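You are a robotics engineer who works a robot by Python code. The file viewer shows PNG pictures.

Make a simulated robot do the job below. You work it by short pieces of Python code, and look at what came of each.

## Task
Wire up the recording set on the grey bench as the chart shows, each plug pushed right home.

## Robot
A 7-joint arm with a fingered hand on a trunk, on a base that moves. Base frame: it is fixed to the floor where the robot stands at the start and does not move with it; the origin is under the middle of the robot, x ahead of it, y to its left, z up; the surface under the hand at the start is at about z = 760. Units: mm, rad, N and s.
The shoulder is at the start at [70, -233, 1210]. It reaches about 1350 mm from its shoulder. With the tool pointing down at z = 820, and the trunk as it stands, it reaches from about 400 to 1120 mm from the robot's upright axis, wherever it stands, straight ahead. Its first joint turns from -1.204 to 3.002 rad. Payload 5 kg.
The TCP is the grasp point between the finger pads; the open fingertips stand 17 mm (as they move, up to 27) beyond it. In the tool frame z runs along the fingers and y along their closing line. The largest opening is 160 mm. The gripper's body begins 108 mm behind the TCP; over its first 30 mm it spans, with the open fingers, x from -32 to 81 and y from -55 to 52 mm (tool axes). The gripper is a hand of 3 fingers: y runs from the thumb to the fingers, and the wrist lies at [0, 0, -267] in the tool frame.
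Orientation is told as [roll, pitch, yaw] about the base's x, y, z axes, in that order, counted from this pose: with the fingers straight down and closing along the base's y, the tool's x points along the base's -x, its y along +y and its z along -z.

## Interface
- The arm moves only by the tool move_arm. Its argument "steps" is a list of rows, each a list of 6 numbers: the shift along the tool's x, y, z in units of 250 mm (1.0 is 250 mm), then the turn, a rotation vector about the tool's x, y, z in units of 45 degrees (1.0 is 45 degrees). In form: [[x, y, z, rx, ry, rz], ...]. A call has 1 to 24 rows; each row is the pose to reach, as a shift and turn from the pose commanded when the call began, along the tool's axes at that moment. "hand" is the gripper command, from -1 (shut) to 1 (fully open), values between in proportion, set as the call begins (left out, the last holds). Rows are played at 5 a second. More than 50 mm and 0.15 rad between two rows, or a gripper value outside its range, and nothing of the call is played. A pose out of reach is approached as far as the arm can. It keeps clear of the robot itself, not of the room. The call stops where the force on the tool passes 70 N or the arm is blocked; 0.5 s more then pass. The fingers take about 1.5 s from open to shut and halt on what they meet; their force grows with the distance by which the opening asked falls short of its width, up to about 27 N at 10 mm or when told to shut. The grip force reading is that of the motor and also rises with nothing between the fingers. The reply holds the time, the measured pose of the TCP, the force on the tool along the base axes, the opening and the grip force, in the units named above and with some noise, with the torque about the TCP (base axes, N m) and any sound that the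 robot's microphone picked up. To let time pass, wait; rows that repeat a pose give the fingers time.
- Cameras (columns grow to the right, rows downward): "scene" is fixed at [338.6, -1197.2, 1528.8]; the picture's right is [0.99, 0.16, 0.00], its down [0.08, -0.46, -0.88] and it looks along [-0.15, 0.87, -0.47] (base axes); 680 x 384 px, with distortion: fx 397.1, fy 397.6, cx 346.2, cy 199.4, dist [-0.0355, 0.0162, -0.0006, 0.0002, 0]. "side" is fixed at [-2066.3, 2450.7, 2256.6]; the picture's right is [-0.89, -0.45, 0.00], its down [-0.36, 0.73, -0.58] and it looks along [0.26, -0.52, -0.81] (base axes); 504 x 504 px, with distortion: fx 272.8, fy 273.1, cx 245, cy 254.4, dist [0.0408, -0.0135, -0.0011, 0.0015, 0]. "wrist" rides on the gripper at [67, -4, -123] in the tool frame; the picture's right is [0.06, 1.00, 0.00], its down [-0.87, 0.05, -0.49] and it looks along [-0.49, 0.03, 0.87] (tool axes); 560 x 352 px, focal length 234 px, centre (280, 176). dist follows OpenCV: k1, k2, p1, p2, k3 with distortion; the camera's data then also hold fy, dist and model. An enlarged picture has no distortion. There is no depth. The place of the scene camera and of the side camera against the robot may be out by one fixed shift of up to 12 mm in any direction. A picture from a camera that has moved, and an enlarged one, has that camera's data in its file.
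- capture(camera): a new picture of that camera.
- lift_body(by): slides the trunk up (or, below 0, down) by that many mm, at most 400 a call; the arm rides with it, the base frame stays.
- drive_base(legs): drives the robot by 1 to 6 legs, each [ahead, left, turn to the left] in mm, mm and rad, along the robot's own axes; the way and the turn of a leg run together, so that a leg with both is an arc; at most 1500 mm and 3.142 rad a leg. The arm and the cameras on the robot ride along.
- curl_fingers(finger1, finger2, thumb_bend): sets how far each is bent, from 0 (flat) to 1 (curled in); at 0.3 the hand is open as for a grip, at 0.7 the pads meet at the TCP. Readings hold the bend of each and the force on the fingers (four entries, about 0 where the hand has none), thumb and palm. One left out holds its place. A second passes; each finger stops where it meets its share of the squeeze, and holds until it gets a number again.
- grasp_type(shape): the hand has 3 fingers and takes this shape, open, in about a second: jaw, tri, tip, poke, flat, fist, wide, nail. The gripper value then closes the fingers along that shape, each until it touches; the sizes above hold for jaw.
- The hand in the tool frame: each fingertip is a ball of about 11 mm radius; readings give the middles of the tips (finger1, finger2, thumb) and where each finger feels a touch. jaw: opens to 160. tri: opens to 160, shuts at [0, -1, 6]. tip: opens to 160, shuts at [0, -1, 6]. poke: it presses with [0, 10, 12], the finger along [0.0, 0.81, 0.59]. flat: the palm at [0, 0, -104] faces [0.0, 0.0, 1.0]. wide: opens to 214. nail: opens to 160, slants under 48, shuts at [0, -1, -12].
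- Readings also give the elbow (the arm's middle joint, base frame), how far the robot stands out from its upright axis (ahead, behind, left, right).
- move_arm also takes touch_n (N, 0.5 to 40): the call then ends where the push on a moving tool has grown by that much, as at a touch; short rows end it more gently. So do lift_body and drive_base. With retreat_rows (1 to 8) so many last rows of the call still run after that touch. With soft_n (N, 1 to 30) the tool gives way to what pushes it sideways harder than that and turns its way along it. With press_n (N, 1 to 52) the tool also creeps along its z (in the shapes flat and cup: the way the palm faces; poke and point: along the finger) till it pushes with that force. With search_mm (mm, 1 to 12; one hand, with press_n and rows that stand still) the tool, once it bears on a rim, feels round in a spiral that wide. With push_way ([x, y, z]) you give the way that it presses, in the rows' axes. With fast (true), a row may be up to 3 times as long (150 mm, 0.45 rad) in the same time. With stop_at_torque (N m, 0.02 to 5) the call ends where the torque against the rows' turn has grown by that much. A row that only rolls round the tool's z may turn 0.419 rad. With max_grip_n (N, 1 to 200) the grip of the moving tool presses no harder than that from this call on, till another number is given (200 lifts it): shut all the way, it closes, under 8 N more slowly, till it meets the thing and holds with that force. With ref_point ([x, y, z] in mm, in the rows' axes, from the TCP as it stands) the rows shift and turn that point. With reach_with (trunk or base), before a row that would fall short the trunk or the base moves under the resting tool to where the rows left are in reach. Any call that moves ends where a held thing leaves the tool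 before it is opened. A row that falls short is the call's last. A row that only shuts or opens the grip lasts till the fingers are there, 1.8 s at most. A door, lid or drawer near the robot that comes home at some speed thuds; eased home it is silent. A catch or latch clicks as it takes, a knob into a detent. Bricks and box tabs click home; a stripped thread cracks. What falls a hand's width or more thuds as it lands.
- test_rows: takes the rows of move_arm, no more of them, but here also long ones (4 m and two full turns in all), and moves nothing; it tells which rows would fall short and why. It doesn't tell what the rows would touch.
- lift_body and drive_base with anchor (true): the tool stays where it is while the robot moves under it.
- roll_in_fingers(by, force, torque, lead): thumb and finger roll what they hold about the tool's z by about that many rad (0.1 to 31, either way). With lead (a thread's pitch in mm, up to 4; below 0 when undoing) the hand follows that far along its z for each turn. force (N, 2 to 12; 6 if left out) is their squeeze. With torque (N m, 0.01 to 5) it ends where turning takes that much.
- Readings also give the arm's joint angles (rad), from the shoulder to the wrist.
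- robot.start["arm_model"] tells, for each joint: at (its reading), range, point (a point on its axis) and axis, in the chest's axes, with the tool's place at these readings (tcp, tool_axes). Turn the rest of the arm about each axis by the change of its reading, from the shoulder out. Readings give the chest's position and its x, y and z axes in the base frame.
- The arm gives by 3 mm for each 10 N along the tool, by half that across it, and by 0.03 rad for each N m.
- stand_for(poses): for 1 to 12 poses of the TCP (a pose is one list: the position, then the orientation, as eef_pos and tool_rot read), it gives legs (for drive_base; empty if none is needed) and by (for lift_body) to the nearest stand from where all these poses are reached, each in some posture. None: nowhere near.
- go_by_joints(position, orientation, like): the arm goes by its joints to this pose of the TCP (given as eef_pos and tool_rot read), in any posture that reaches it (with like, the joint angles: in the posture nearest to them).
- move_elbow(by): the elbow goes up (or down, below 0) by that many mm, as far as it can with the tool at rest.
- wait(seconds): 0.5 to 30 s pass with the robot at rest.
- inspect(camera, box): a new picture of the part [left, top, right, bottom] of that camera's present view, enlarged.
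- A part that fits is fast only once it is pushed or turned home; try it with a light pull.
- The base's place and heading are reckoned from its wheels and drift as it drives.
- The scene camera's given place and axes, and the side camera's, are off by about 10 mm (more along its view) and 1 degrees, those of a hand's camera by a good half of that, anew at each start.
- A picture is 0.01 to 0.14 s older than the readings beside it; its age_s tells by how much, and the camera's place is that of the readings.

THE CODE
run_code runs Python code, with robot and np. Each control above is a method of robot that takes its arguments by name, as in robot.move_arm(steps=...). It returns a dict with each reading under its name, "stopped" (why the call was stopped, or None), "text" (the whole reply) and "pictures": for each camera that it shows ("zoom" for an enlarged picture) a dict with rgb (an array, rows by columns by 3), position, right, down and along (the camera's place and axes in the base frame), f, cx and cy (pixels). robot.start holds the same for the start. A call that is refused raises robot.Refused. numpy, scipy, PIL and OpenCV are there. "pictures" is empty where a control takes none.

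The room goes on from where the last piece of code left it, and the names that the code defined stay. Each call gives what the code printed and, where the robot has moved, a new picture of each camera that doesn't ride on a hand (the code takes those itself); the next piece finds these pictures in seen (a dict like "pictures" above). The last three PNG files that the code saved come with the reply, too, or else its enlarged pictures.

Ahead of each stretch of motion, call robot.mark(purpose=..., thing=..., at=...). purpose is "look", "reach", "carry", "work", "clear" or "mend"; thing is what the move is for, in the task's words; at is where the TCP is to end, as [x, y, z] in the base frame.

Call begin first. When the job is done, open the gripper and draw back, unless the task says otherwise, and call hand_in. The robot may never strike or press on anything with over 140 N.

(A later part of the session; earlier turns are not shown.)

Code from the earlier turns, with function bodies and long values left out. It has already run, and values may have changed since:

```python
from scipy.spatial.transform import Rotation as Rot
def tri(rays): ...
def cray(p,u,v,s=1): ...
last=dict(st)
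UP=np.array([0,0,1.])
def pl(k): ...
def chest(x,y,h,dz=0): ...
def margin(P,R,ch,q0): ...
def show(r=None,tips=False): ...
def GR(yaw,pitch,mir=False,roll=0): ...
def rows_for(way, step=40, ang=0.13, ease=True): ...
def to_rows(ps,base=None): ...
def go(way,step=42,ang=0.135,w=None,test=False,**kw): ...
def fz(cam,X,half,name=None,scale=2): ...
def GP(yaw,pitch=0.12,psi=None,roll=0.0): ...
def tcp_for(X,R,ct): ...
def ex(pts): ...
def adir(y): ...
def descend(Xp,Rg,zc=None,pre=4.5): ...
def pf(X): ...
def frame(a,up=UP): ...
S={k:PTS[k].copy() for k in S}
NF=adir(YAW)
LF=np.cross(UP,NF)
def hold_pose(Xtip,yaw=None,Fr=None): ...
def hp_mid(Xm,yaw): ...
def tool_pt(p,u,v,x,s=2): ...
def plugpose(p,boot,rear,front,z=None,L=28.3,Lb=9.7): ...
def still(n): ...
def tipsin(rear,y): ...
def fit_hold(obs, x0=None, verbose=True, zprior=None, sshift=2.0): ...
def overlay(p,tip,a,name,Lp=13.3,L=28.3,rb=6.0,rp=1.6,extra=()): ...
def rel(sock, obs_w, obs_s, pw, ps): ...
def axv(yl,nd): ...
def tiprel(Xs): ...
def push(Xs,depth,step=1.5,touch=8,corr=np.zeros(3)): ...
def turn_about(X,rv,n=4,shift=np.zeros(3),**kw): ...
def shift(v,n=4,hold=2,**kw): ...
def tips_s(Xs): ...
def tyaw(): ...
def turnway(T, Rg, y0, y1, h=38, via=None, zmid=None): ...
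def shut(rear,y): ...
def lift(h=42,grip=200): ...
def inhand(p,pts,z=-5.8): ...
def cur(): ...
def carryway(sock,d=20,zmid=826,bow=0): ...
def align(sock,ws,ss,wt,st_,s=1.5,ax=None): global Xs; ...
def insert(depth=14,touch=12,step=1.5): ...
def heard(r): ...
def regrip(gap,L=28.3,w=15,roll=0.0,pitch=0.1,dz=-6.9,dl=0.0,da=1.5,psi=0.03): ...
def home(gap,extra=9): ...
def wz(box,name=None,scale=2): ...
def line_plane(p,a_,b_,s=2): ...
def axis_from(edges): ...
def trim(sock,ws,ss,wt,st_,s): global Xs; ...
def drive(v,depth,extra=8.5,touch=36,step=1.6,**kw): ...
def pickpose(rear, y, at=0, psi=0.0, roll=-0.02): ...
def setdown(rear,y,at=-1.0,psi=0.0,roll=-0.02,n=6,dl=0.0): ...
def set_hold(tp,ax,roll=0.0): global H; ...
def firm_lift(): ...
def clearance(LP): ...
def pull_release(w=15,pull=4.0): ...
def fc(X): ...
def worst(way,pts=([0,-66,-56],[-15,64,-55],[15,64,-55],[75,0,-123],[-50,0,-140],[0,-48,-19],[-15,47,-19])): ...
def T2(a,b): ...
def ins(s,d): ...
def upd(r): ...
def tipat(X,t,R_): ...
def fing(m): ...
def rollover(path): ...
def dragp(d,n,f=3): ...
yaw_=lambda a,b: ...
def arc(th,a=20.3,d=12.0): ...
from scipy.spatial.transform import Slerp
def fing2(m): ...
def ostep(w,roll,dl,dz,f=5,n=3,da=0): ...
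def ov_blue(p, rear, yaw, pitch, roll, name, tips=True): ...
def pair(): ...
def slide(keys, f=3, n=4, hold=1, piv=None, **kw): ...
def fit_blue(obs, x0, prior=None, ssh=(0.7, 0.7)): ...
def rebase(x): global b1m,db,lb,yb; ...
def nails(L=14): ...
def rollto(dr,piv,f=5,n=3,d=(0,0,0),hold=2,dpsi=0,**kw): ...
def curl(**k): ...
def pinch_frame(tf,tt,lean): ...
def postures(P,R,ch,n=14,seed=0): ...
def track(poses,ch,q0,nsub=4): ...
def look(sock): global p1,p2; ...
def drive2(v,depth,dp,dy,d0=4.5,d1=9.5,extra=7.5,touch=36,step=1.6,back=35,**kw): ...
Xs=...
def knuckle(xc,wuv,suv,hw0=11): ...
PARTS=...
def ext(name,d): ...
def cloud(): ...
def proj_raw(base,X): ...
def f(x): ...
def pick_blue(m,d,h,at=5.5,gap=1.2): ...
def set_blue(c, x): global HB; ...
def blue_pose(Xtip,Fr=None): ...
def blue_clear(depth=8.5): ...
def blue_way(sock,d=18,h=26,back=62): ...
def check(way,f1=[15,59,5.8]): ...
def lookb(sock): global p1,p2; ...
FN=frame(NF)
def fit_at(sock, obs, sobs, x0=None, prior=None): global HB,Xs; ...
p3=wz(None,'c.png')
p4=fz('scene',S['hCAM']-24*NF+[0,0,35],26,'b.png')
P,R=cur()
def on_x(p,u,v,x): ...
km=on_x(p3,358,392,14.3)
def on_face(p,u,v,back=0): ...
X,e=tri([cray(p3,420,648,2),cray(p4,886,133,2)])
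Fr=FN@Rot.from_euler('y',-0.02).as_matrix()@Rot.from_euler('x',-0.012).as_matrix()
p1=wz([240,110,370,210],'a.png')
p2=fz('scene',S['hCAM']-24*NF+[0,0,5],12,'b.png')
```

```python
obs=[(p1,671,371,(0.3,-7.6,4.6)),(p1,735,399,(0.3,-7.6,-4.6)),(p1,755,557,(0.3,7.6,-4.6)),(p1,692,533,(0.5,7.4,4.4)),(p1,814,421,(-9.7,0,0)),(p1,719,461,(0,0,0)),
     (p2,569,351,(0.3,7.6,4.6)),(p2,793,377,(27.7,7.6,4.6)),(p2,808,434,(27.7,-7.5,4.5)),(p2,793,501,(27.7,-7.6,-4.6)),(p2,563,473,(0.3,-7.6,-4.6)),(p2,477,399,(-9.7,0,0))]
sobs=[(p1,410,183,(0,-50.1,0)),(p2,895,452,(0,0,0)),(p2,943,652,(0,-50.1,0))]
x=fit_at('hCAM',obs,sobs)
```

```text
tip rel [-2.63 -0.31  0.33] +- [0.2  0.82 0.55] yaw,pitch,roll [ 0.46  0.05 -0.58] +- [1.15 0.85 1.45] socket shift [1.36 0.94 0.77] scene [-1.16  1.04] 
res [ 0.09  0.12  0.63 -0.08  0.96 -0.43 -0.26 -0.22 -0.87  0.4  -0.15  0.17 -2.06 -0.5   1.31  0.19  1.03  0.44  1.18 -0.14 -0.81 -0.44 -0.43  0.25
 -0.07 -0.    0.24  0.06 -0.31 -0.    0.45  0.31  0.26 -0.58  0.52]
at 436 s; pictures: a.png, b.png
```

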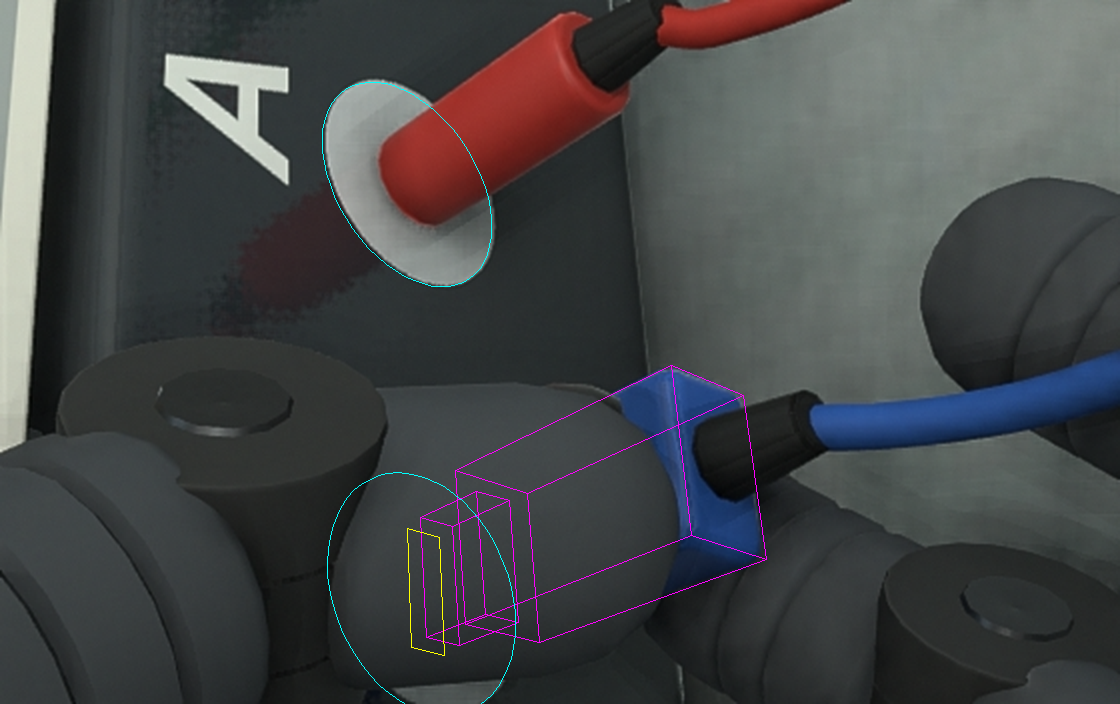

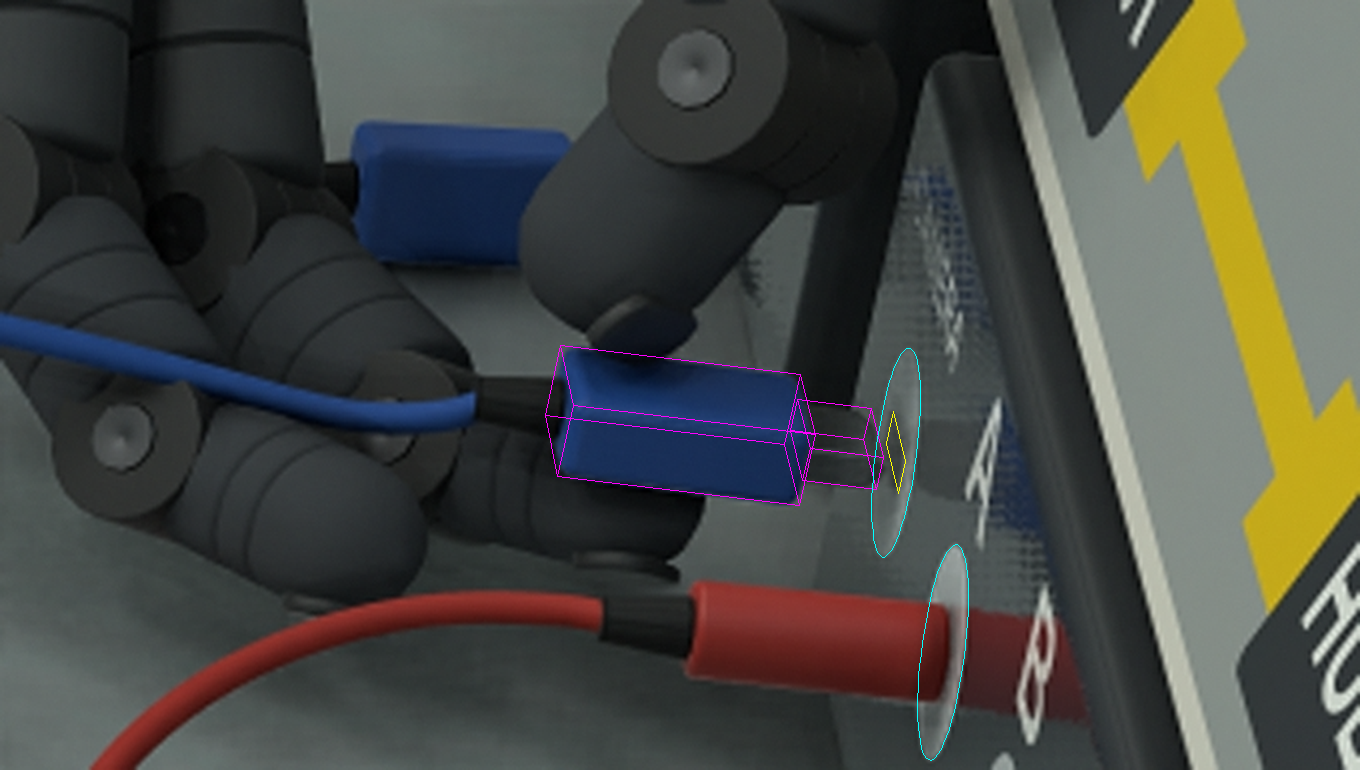

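```python
def btip():
    P,R=cur(); print('tab tip rel',FN.T@(P+R@HB['tip']-Xs),'F',FN.T@np.array(last['wrist_force']),'touch',[None if t is None else FN.T@(P+R@np.array(t)-Xs) for t in last.get('touch',[])])
def slip_in(x,depth=9.0,touch=4,step=0.9):
    P,R=cur(); c=-x[1]*LF-x[2]*UP; L=depth-x[0]; n=int(np.ceil(L/step))
    ps=[(P+c+NF*L*i/n,R) for i in range(1,n+1)]
    r=upd(robot.move_arm(steps=to_rows(ps),touch_n=touch)); show(); btip(); print(heard(r))
robot.mark(purpose='work',thing='blue plug into hub CAMERA',at=list(cur()[0]+10*NF))
slip_in(x)
p1=wz([240,110,370,210],'a.png'); p2=fz('scene',S['hCAM']-24*NF+[0,0,5],12,'b.png')
```

```text
t 438.4 pos [786.5, 169.4, 824.4] rot [-1.105, 0.475, 0.605] F [-3.0, 1.6, -1.1] T [0.0, 0.06, 0.01] w 34.0 grip 10.8 stop stopped in row 8: the force on the tool changed by as much as was asked; the commanded pose now lies on the row's line, as far along as the tool got
   q [1.635, 1.021, -2.122, 1.271, -0.941, -0.984, -0.693] tips [[15.6, 53.8, 6.4], [-15.1, 33.7, 8.1], [0.5, 11.4, -11.3]] ff [0.0, 10.2, 0.0, 0.1, 10.4, 0.0]
tab tip rel [ 2.17  0.33 -0.81] F [-3.18  1.2  -1.1 ] touch [None, array([-26.44,   4.58,  -6.68]), array([-26.28,   5.07,   3.8 ])]
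[]
at 438 s; pictures: scene, side, a.png, b.png
```

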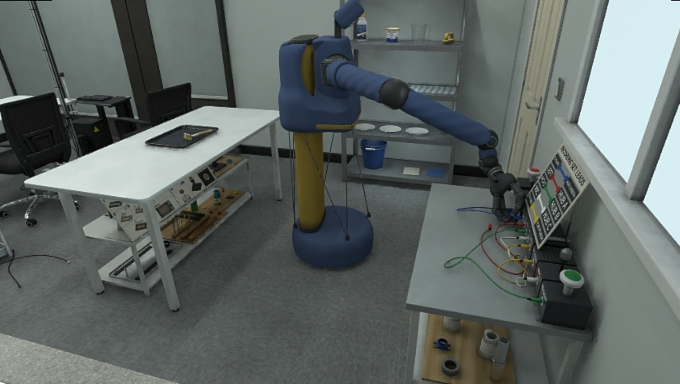

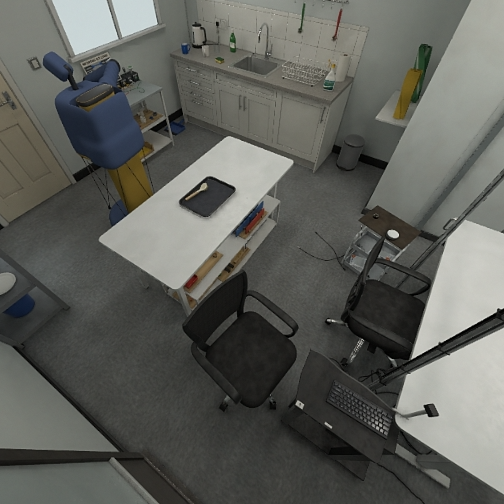

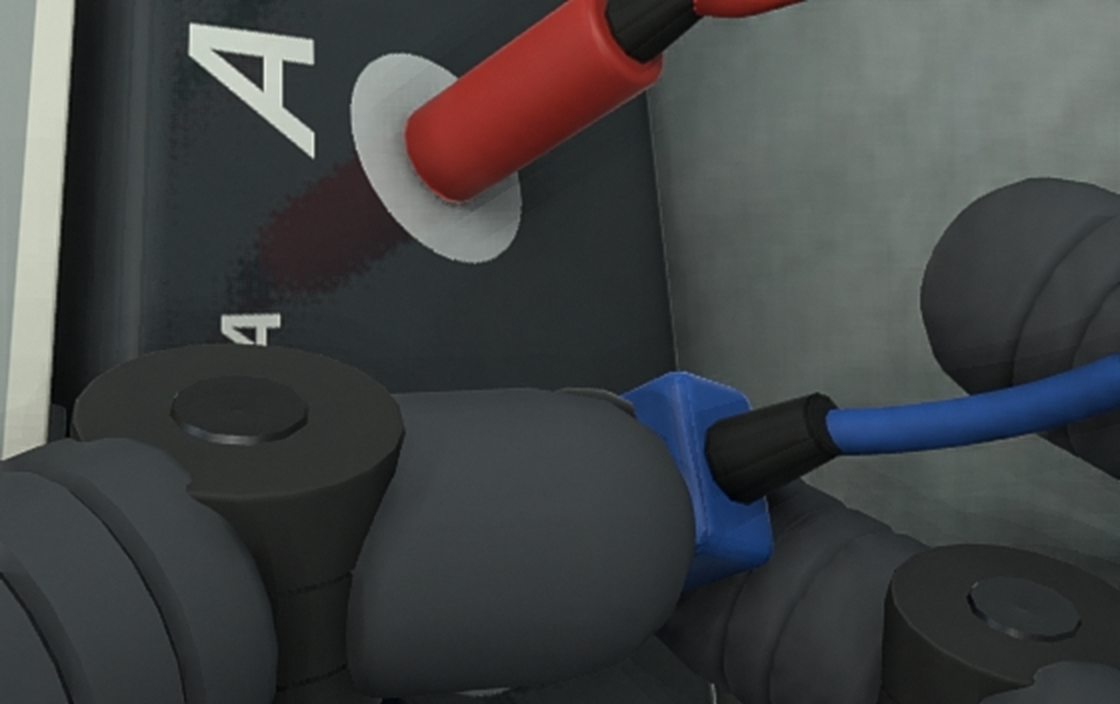

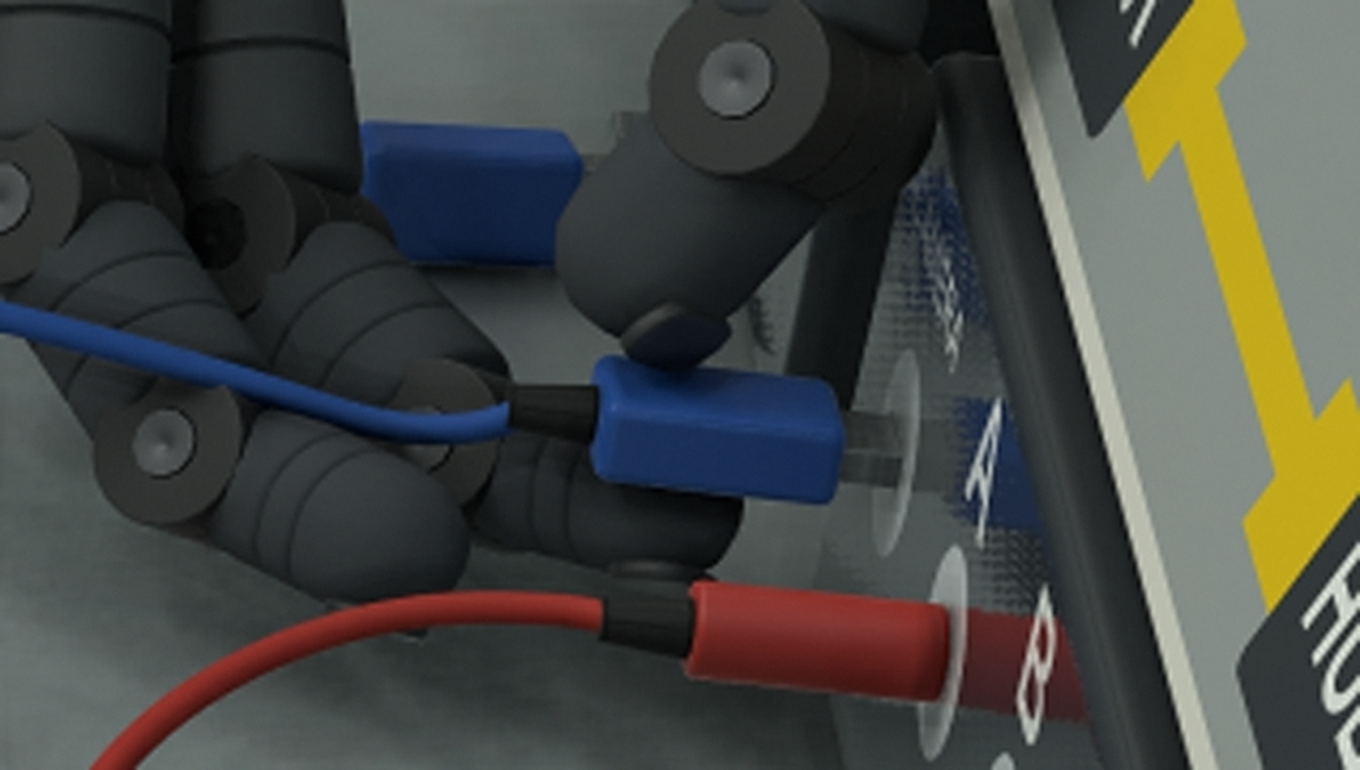

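```python
upd(robot.wait(seconds=0.5)); btip()
P,R=cur()
r=upd(robot.move_arm(steps=to_rows([(P+NF*0.7*i+0.1*i*LF,R) for i in range(1,6)]),touch_n=4)); show(); btip(); print(heard(r))
p1=wz([240,110,370,210],'a.png'); p2=fz('scene',S['hCAM']-24*NF+[0,0,5],12,'b.png')
```

```text
tab tip rel [ 2.1   0.21 -0.84] F [-2.53  0.08 -0.1 ] touch [None, array([-27.16,   4.75,  -6.7 ]), array([-25.55,   5.45,   4.21])]
t 440.4 pos [785.5, 168.9, 824.9] rot [-1.101, 0.475, 0.603] F [-2.5, 1.0, -0.3] T [-0.01, 0.04, -0.02] w 34.5 grip 10.1 stop stopped in row 5: the force on the tool changed by as much as was asked; the commanded pose now lies on the row's line, as far along as the tool got
   q [1.634, 1.019, -2.121, 1.267, -0.941, -0.981, -0.696] tips [[15.6, 53.8, 6.4], [-15.1, 33.7, 8.1], [0.5, 11.4, -11.3]] ff [0.1, 9.2, 0.1, 0.1, 9.9, 0.0]
tab tip rel [ 1.9   0.02 -0.48] F [-2.61  0.67 -0.3 ] touch [None, array([-26.36,   5.42,  -6.08]), array([-26.78,   6.05,   4.38])]
[]
at 440 s; pictures: scene, side, a.png, b.png
```

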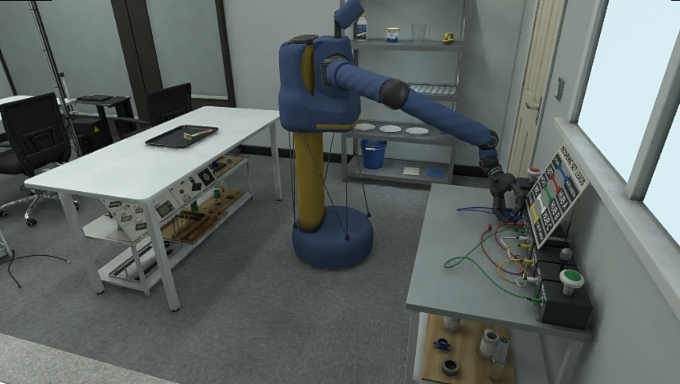

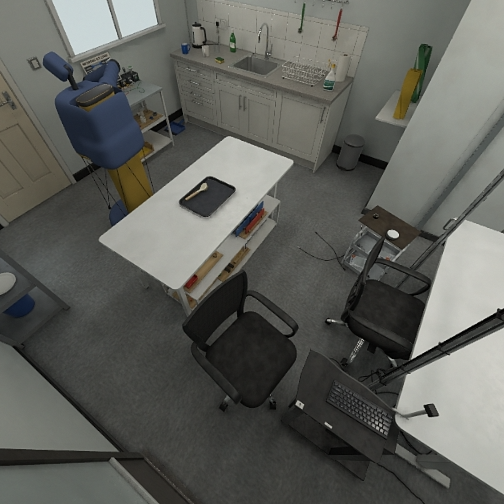

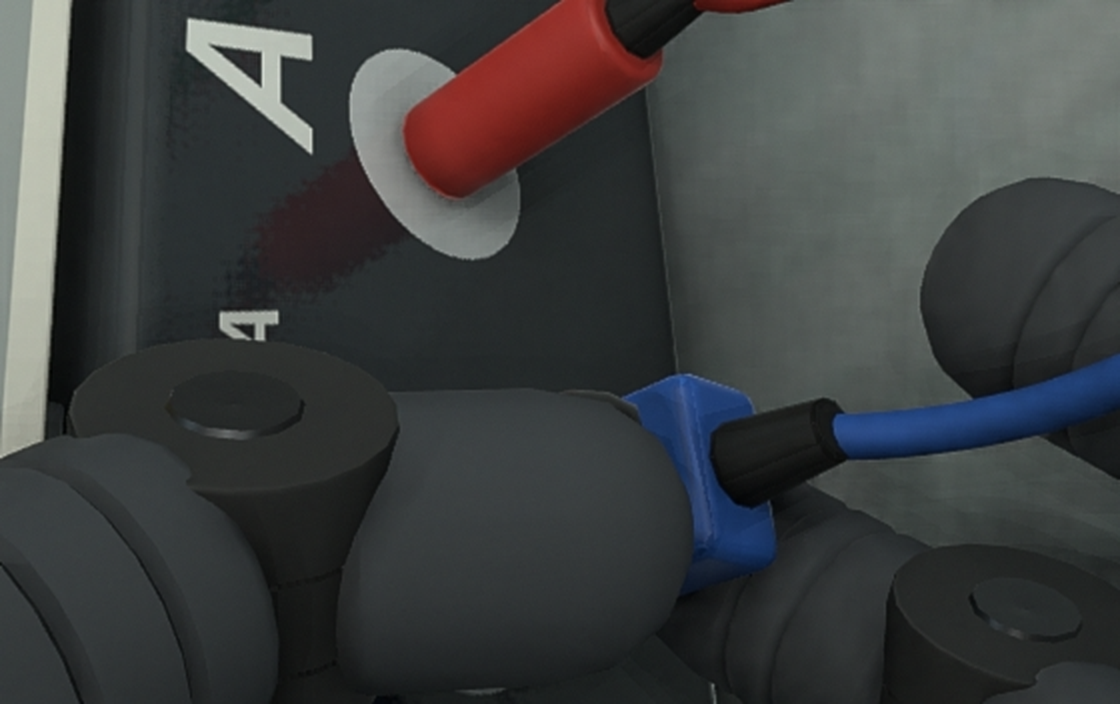

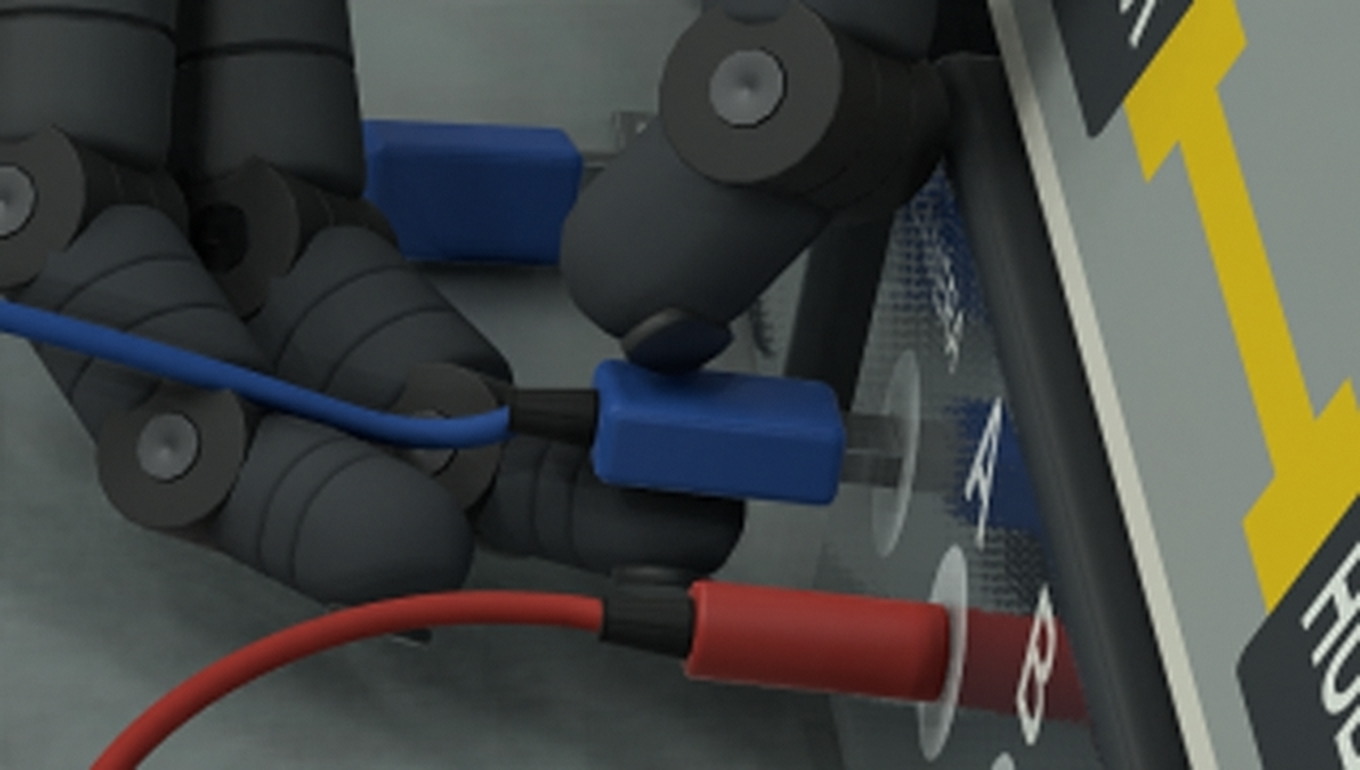

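```python
def rock(seq,f=4.5):
    P,R=cur(); tip=HB['tip']; X=P+R@tip
    ps=[tipat(X+s[1]*LF+s[2]*UP,tip,Rot.from_rotvec(NF*s[0]).as_matrix()@R) for s in seq]
    r=upd(robot.move_arm(steps=to_rows(ps),press_n=f,push_way=[float(v) for v in R.T@NF])); show(); btip(); print(heard(r))
rock([(0.02,0,0),(0.04,0,0),(0.06,0,0),(0.06,0,0)])
p2=fz('scene',S['hCAM']-24*NF+[0,0,5],12,'b.png')
```

```text
t 441.6 pos [787.3, 167.9, 824.7] rot [-1.056, 0.432, 0.623] F [-2.4, 1.0, 0.4] T [0.01, 0.08, -0.01] w 34.5 grip 10.1 stop None
   q [1.642, 1.037, -2.103, 1.271, -0.932, -0.932, -0.702] tips [[15.6, 53.8, 6.4], [-15.1, 33.7, 8.1], [0.5, 11.4, -11.3]] ff [0.0, 9.5, 0.0, 0.0, 10.4, 0.0]
tab tip rel [ 3.34  0.26 -0.72] F [-2.51  0.68  0.4 ] touch [None, array([-24.73,   5.93,  -6.3 ]), array([-25.46,   5.47,   4.3 ])]
[]
at 442 s; pictures: scene, side, b.png
```

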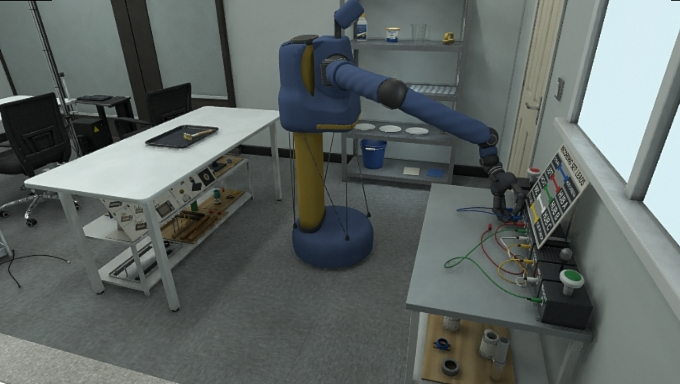

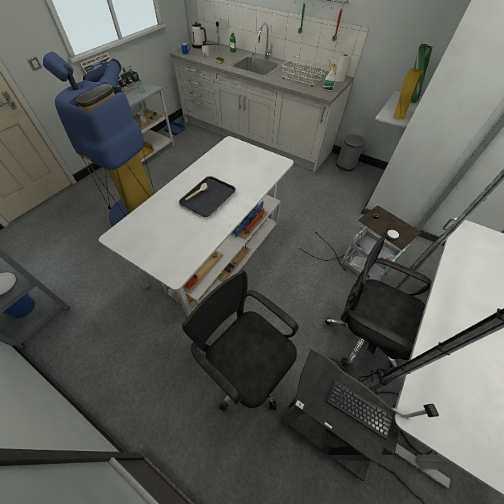

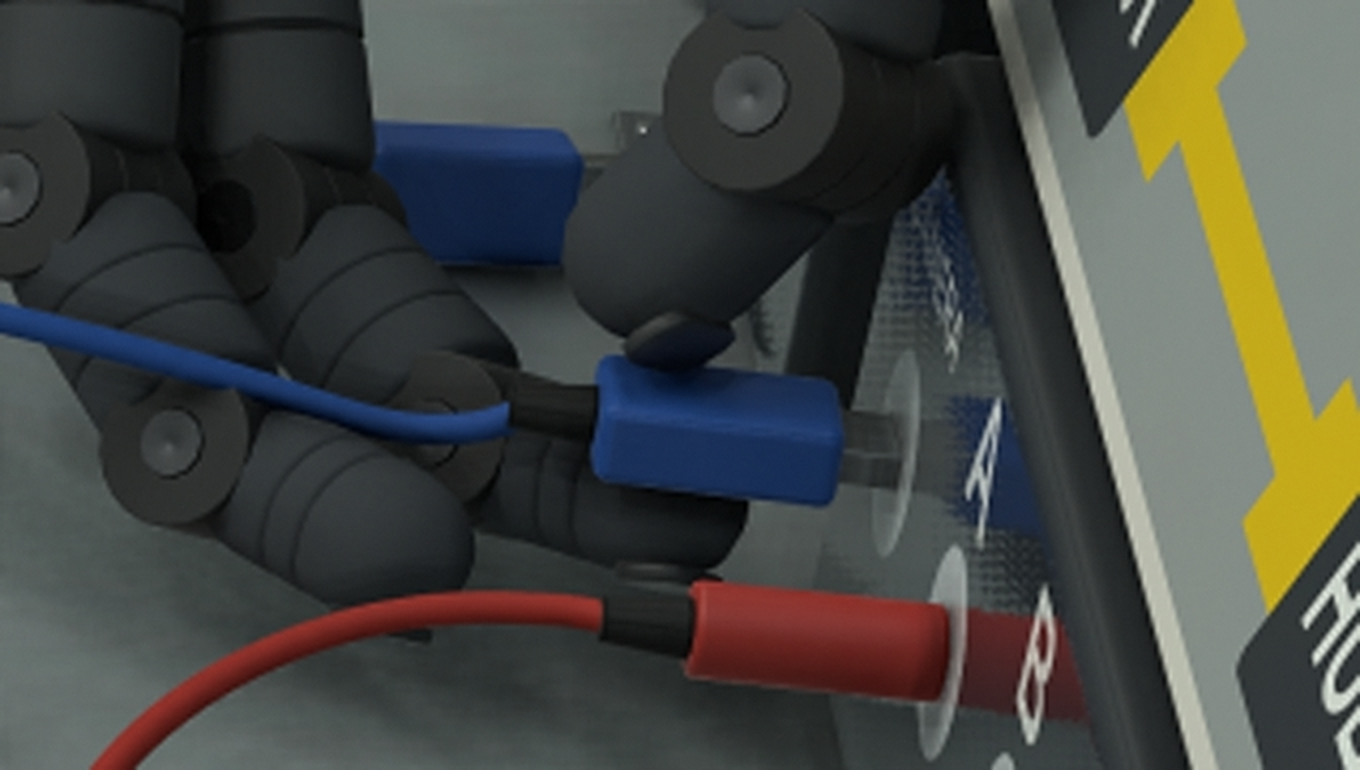

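```python
def probe(dl,du=0,droll=0,back=2.6,fwd=4.5,touch=3.5):
    P,R=cur(); tip=HB['tip']; X=P+R@tip; Rn=Rot.from_rotvec(NF*droll).as_matrix()@R; c=dl*LF+du*UP
    ps=[tipat(X-back*NF*0.6,tip,R),tipat(X-back*NF+c,tip,Rn),tipat(X-back*NF+c,tip,Rn)]
    upd(robot.move_arm(steps=to_rows(ps))); btip()
    P,R=cur(); n=int(np.ceil((back+fwd)/0.9))
    r=upd(robot.move_arm(steps=to_rows([(P+NF*(back+fwd)*i/n,R) for i in range(1,n+1)]),touch_n=touch)); show(); btip(); print(heard(r))
probe(0.9,0,-0.06,back=3.2)
p1=wz([240,110,370,210],'a.png'); p2=fz('scene',S['hCAM']-24*NF+[0,0,5],12,'b.png')
```

```text
tab tip rel [ 0.61  1.65 -0.66] F [-0.08 -0.92  1.1 ] touch [None, array([-27.5 ,   6.78,  -6.16]), array([-27.66,   6.1 ,   4.29])]
t 443.8 pos [786.6, 171.7, 825.6] rot [-1.107, 0.468, 0.603] F [-1.0, -1.2, 1.1] T [0.02, 0.03, -0.01] w 34.2 grip 9.1 stop stopped in row 5: the force on the tool changed by as much as was asked; the commanded pose now lies on the row's line, as far along as the tool got
   q [1.63, 1.023, -2.114, 1.272, -0.939, -0.99, -0.691] tips [[15.6, 53.8, 6.4], [-15.1, 33.7, 8.1], [0.5, 11.4, -11.3]] ff [0.0, 9.1, 0.0, 0.0, 10.1, 0.1]
tab tip rel [ 2.38  2.07 -0.16] F [-0.84 -1.32  1.1 ] touch [None, array([-25.99,   6.98,  -6.69]), array([-25.62,   7.68,   5.86])]
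[]
at 444 s; pictures: scene, side, a.png, b.png
```

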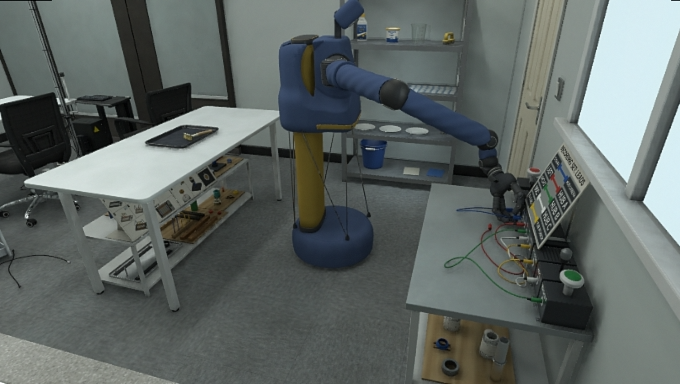

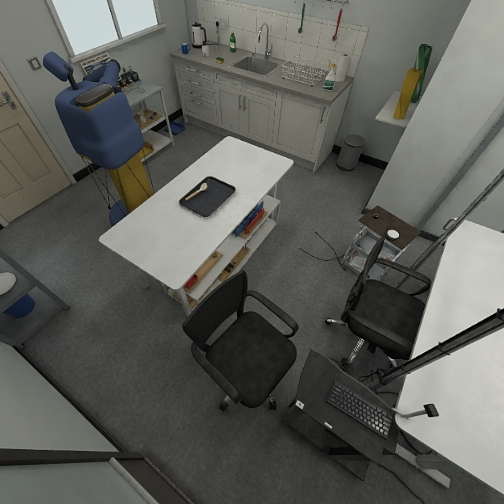

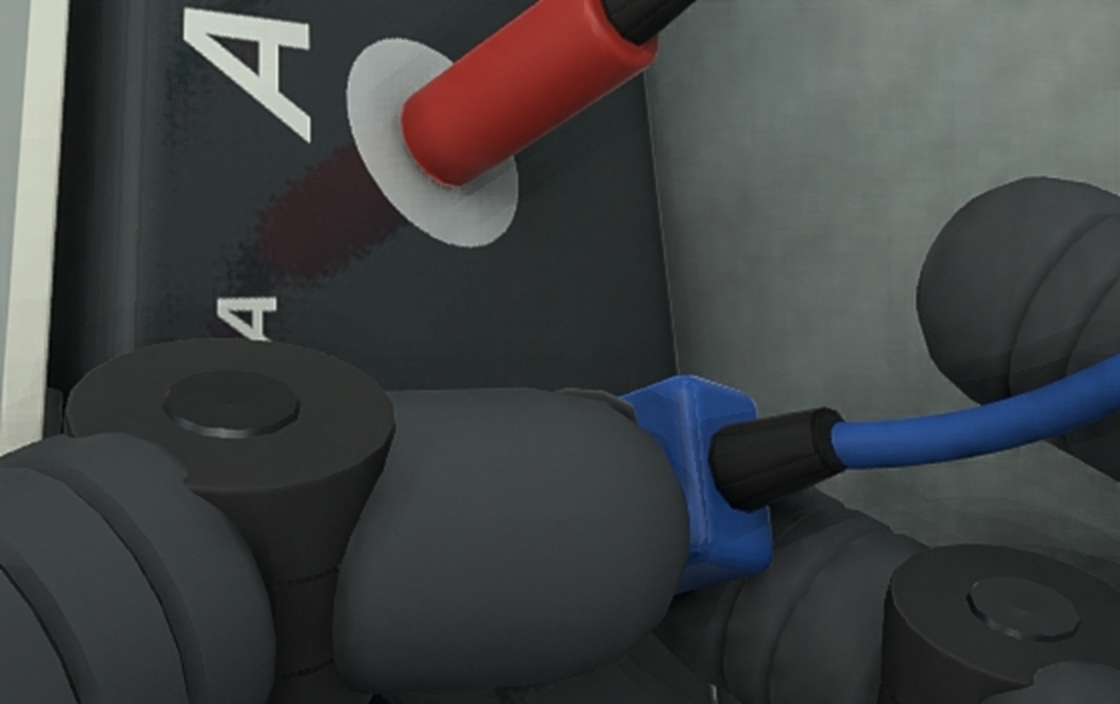

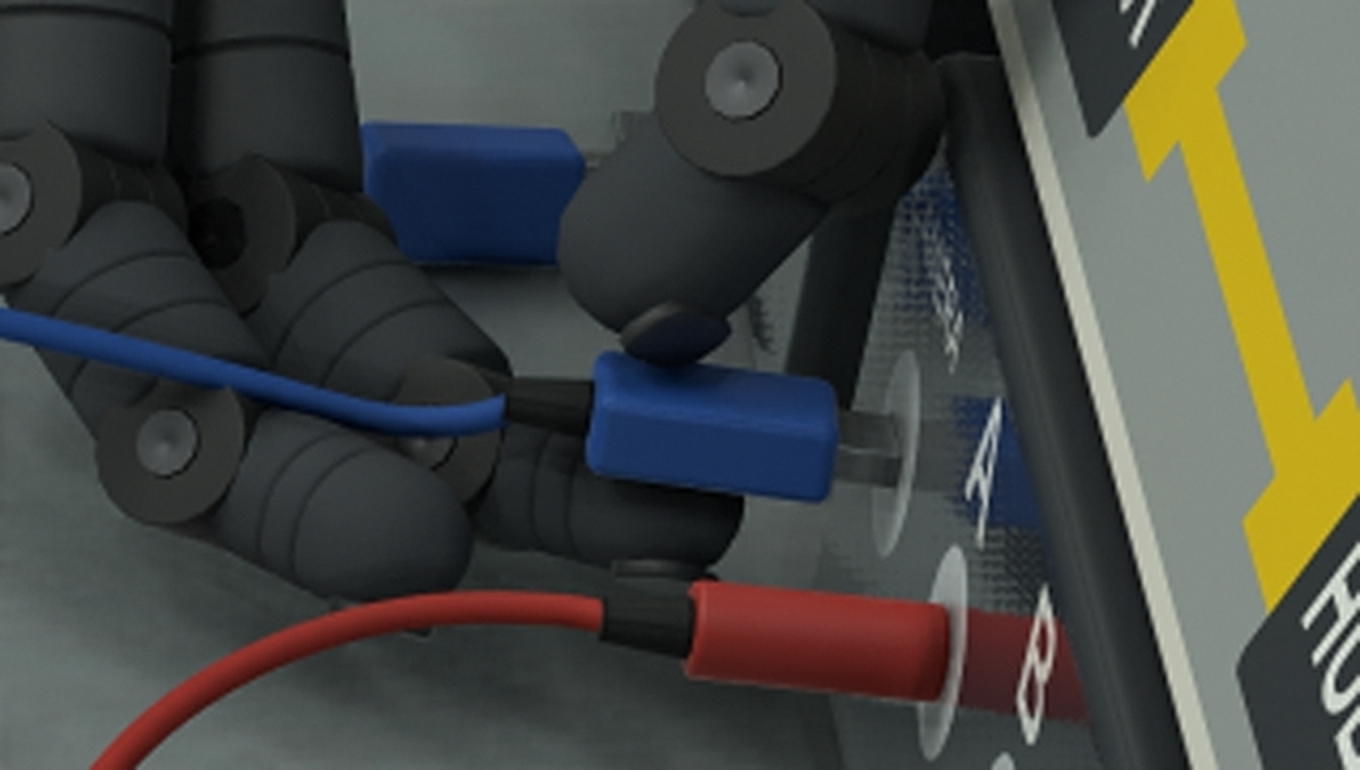

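```python
probe(-1.7,0,-0.05,back=1.0,fwd=5,touch=4.5)
p1=wz([240,110,370,210],'a.png'); p2=fz('scene',S['hCAM']-24*NF+[0,0,5],12,'b.png')
```

```text
tab tip rel [ 0.63  0.17 -0.55] F [-0.67  0.52 -0.3 ] touch [None, array([-27.46,   4.96,  -6.38]), array([-29.06,   5.89,   3.72])]
t 446.1 pos [785.6, 169.7, 825.1] rot [-1.149, 0.502, 0.584] F [-1.8, -0.5, 0.0] T [0.02, 0.04, 0.01] w 34.0 grip 9.0 stop stopped in row 5: the force on the tool changed by as much as was asked; the commanded pose now lies on the row's line, as far along as the tool got
   q [1.62, 1.011, -2.124, 1.265, -0.941, -1.031, -0.691] tips [[15.6, 53.8, 6.4], [-15.1, 33.7, 8.1], [0.0, 11.9, -11.7]] ff [0.1, 8.3, 0.0, 0.0, 8.7, 0.0]
tab tip rel [ 1.57 -0.29 -0.51] F [-1.72 -0.73  0.  ] touch [None, array([-25.61,   4.27,  -5.78]), array([-28.9 ,   6.71,   4.63])]
[]
at 447 s; pictures: scene, side, a.png, b.png
```

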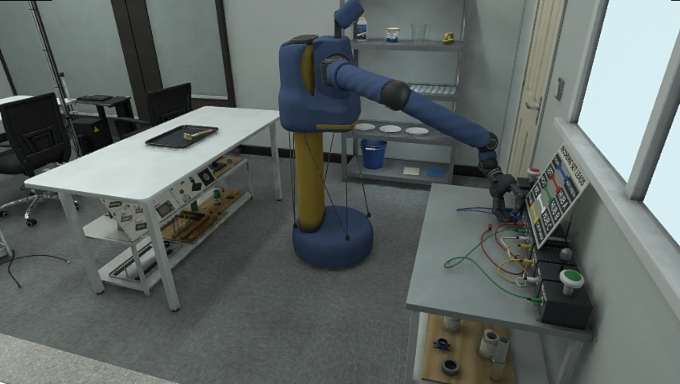

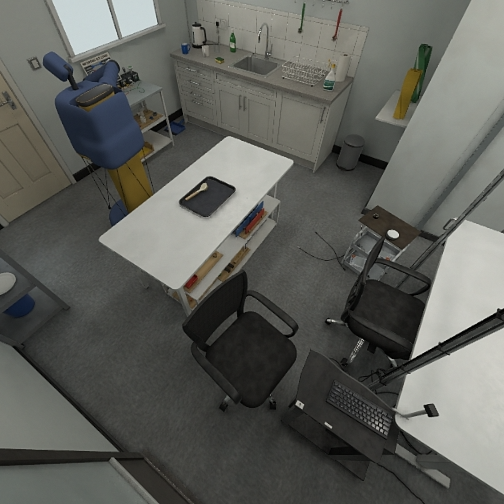

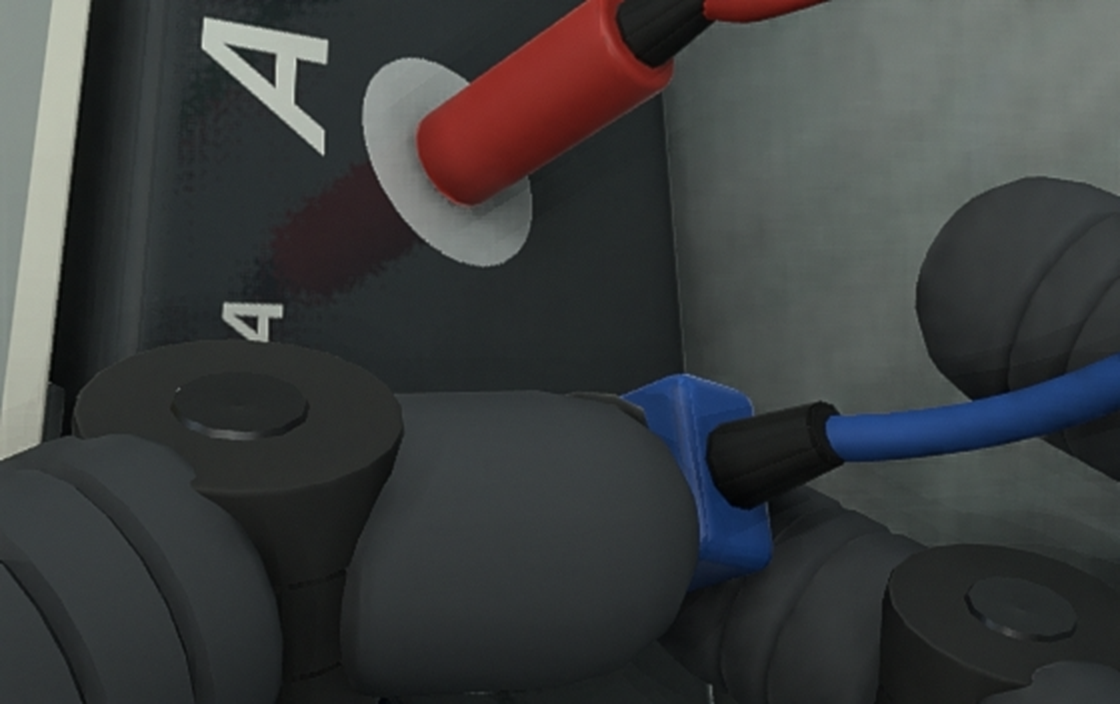

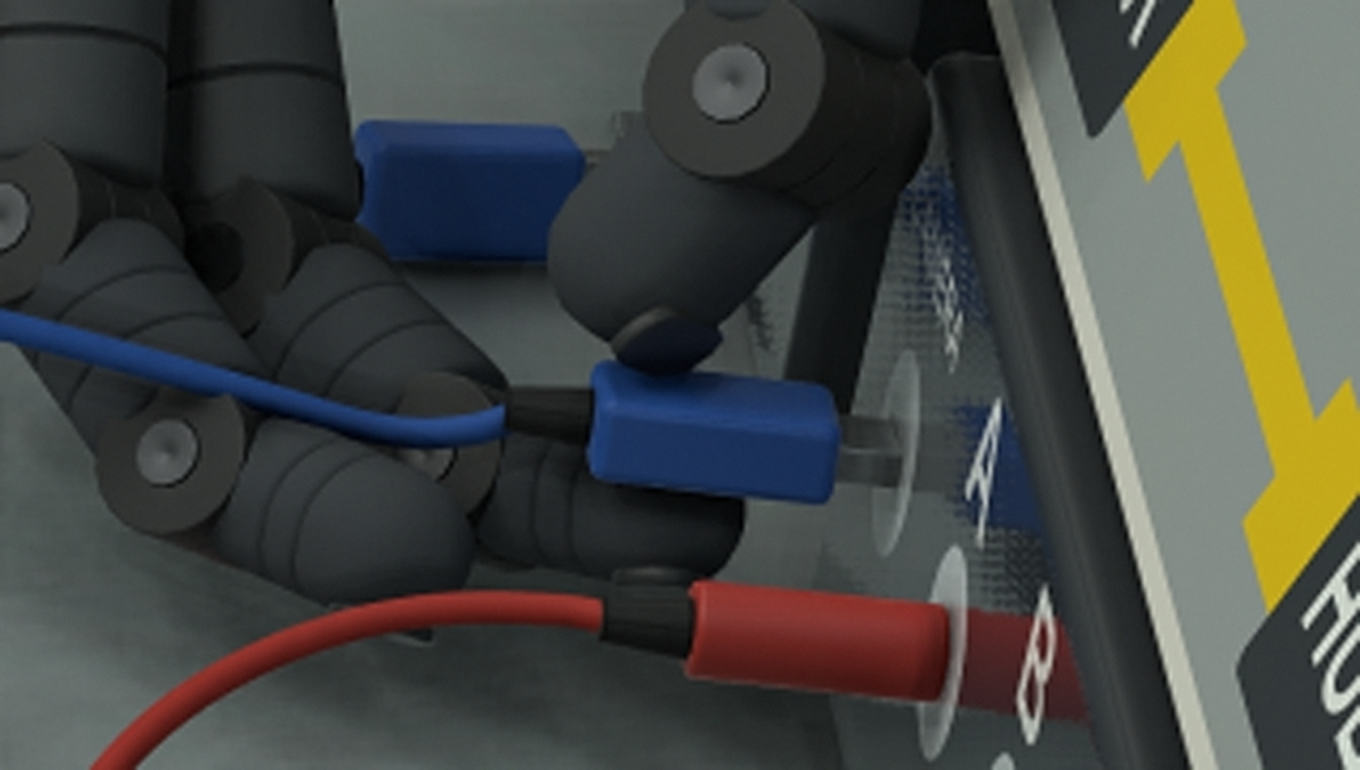

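```python
P,R=cur(); pin=np.array([-9.5,23.0,2.3]); X=P+R@pin
Rn=Rot.from_rotvec(UP*0.07).as_matrix()@Rot.from_rotvec(NF*0.058).as_matrix()@R; sl=Slerp([0,1],Rot.from_matrix([R,Rn]))
upd(robot.move_arm(steps=to_rows([tipat(X+s*np.array(0.3*NF+0.3*UP),pin,sl(s).as_matrix()) for s in (0.33,0.66,1)]))); show(); tips_s(Xs)
upd(robot.curl_fingers(finger1=0.56)); show(); tips_s(Xs); print(last['bend'])
p1=wz([240,110,370,210],'a.png'); p2=fz('scene',S['hCAM']-24*NF+[0,0,5],12,'b.png')
```

```text
t 450.8 pos [786.5, 167.4, 826.1] rot [-1.101, 0.466, 0.673] F [-1.6, 0.1, 0.2] T [0.02, 0.07, -0.01] w 33.6 grip 8.8 stop None
   q [1.672, 1.061, -2.171, 1.323, -0.819, -0.972, -0.794] tips [[15.6, 53.8, 6.4], [-15.1, 33.7, 8.1], [0.4, 12.3, -12.2]] ff [0.1, 9.4, 0.0, 0.0, 9.3, 0.0]
tips [array([-57.62, -14.96, -14.64]), array([-25.56,   2.9 , -13.13]), array([-32.38,   7.92,  19.09])] touch [None, array([-26.24,   4.7 ,  -5.27]), array([-26.59,   3.92,   5.14])] F [-1.6  -0.11  0.2 ]
t 451.7 pos [786.3, 167.3, 825.8] rot [-1.099, 0.464, 0.675] F [-2.4, 0.2, -0.3] T [-0.01, 0.04, 0.01] w 24.7 grip 10.0 stop None
   q [1.672, 1.061, -2.175, 1.325, -0.815, -0.97, -0.796] tips [[15.0, 43.1, 6.7], [-15.1, 33.7, 8.1], [0.4, 12.3, -12.2]] ff [0.0, 9.4, 0.0, 0.0, 11.0, 0.1]
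tips [array([-50.84, -15.22,  -6.82]), array([-25.78,   2.81, -13.41]), array([-32.62,   7.78,  18.83])] touch [None, array([-25.94,   4.29,  -4.82]), array([-26.7 ,   3.74,   5.16])] F [-2.41 -0.11 -0.3 ]
[0.53, 0.58, 0.86]
at 452 s; pictures: scene, side, a.png, b.png
```

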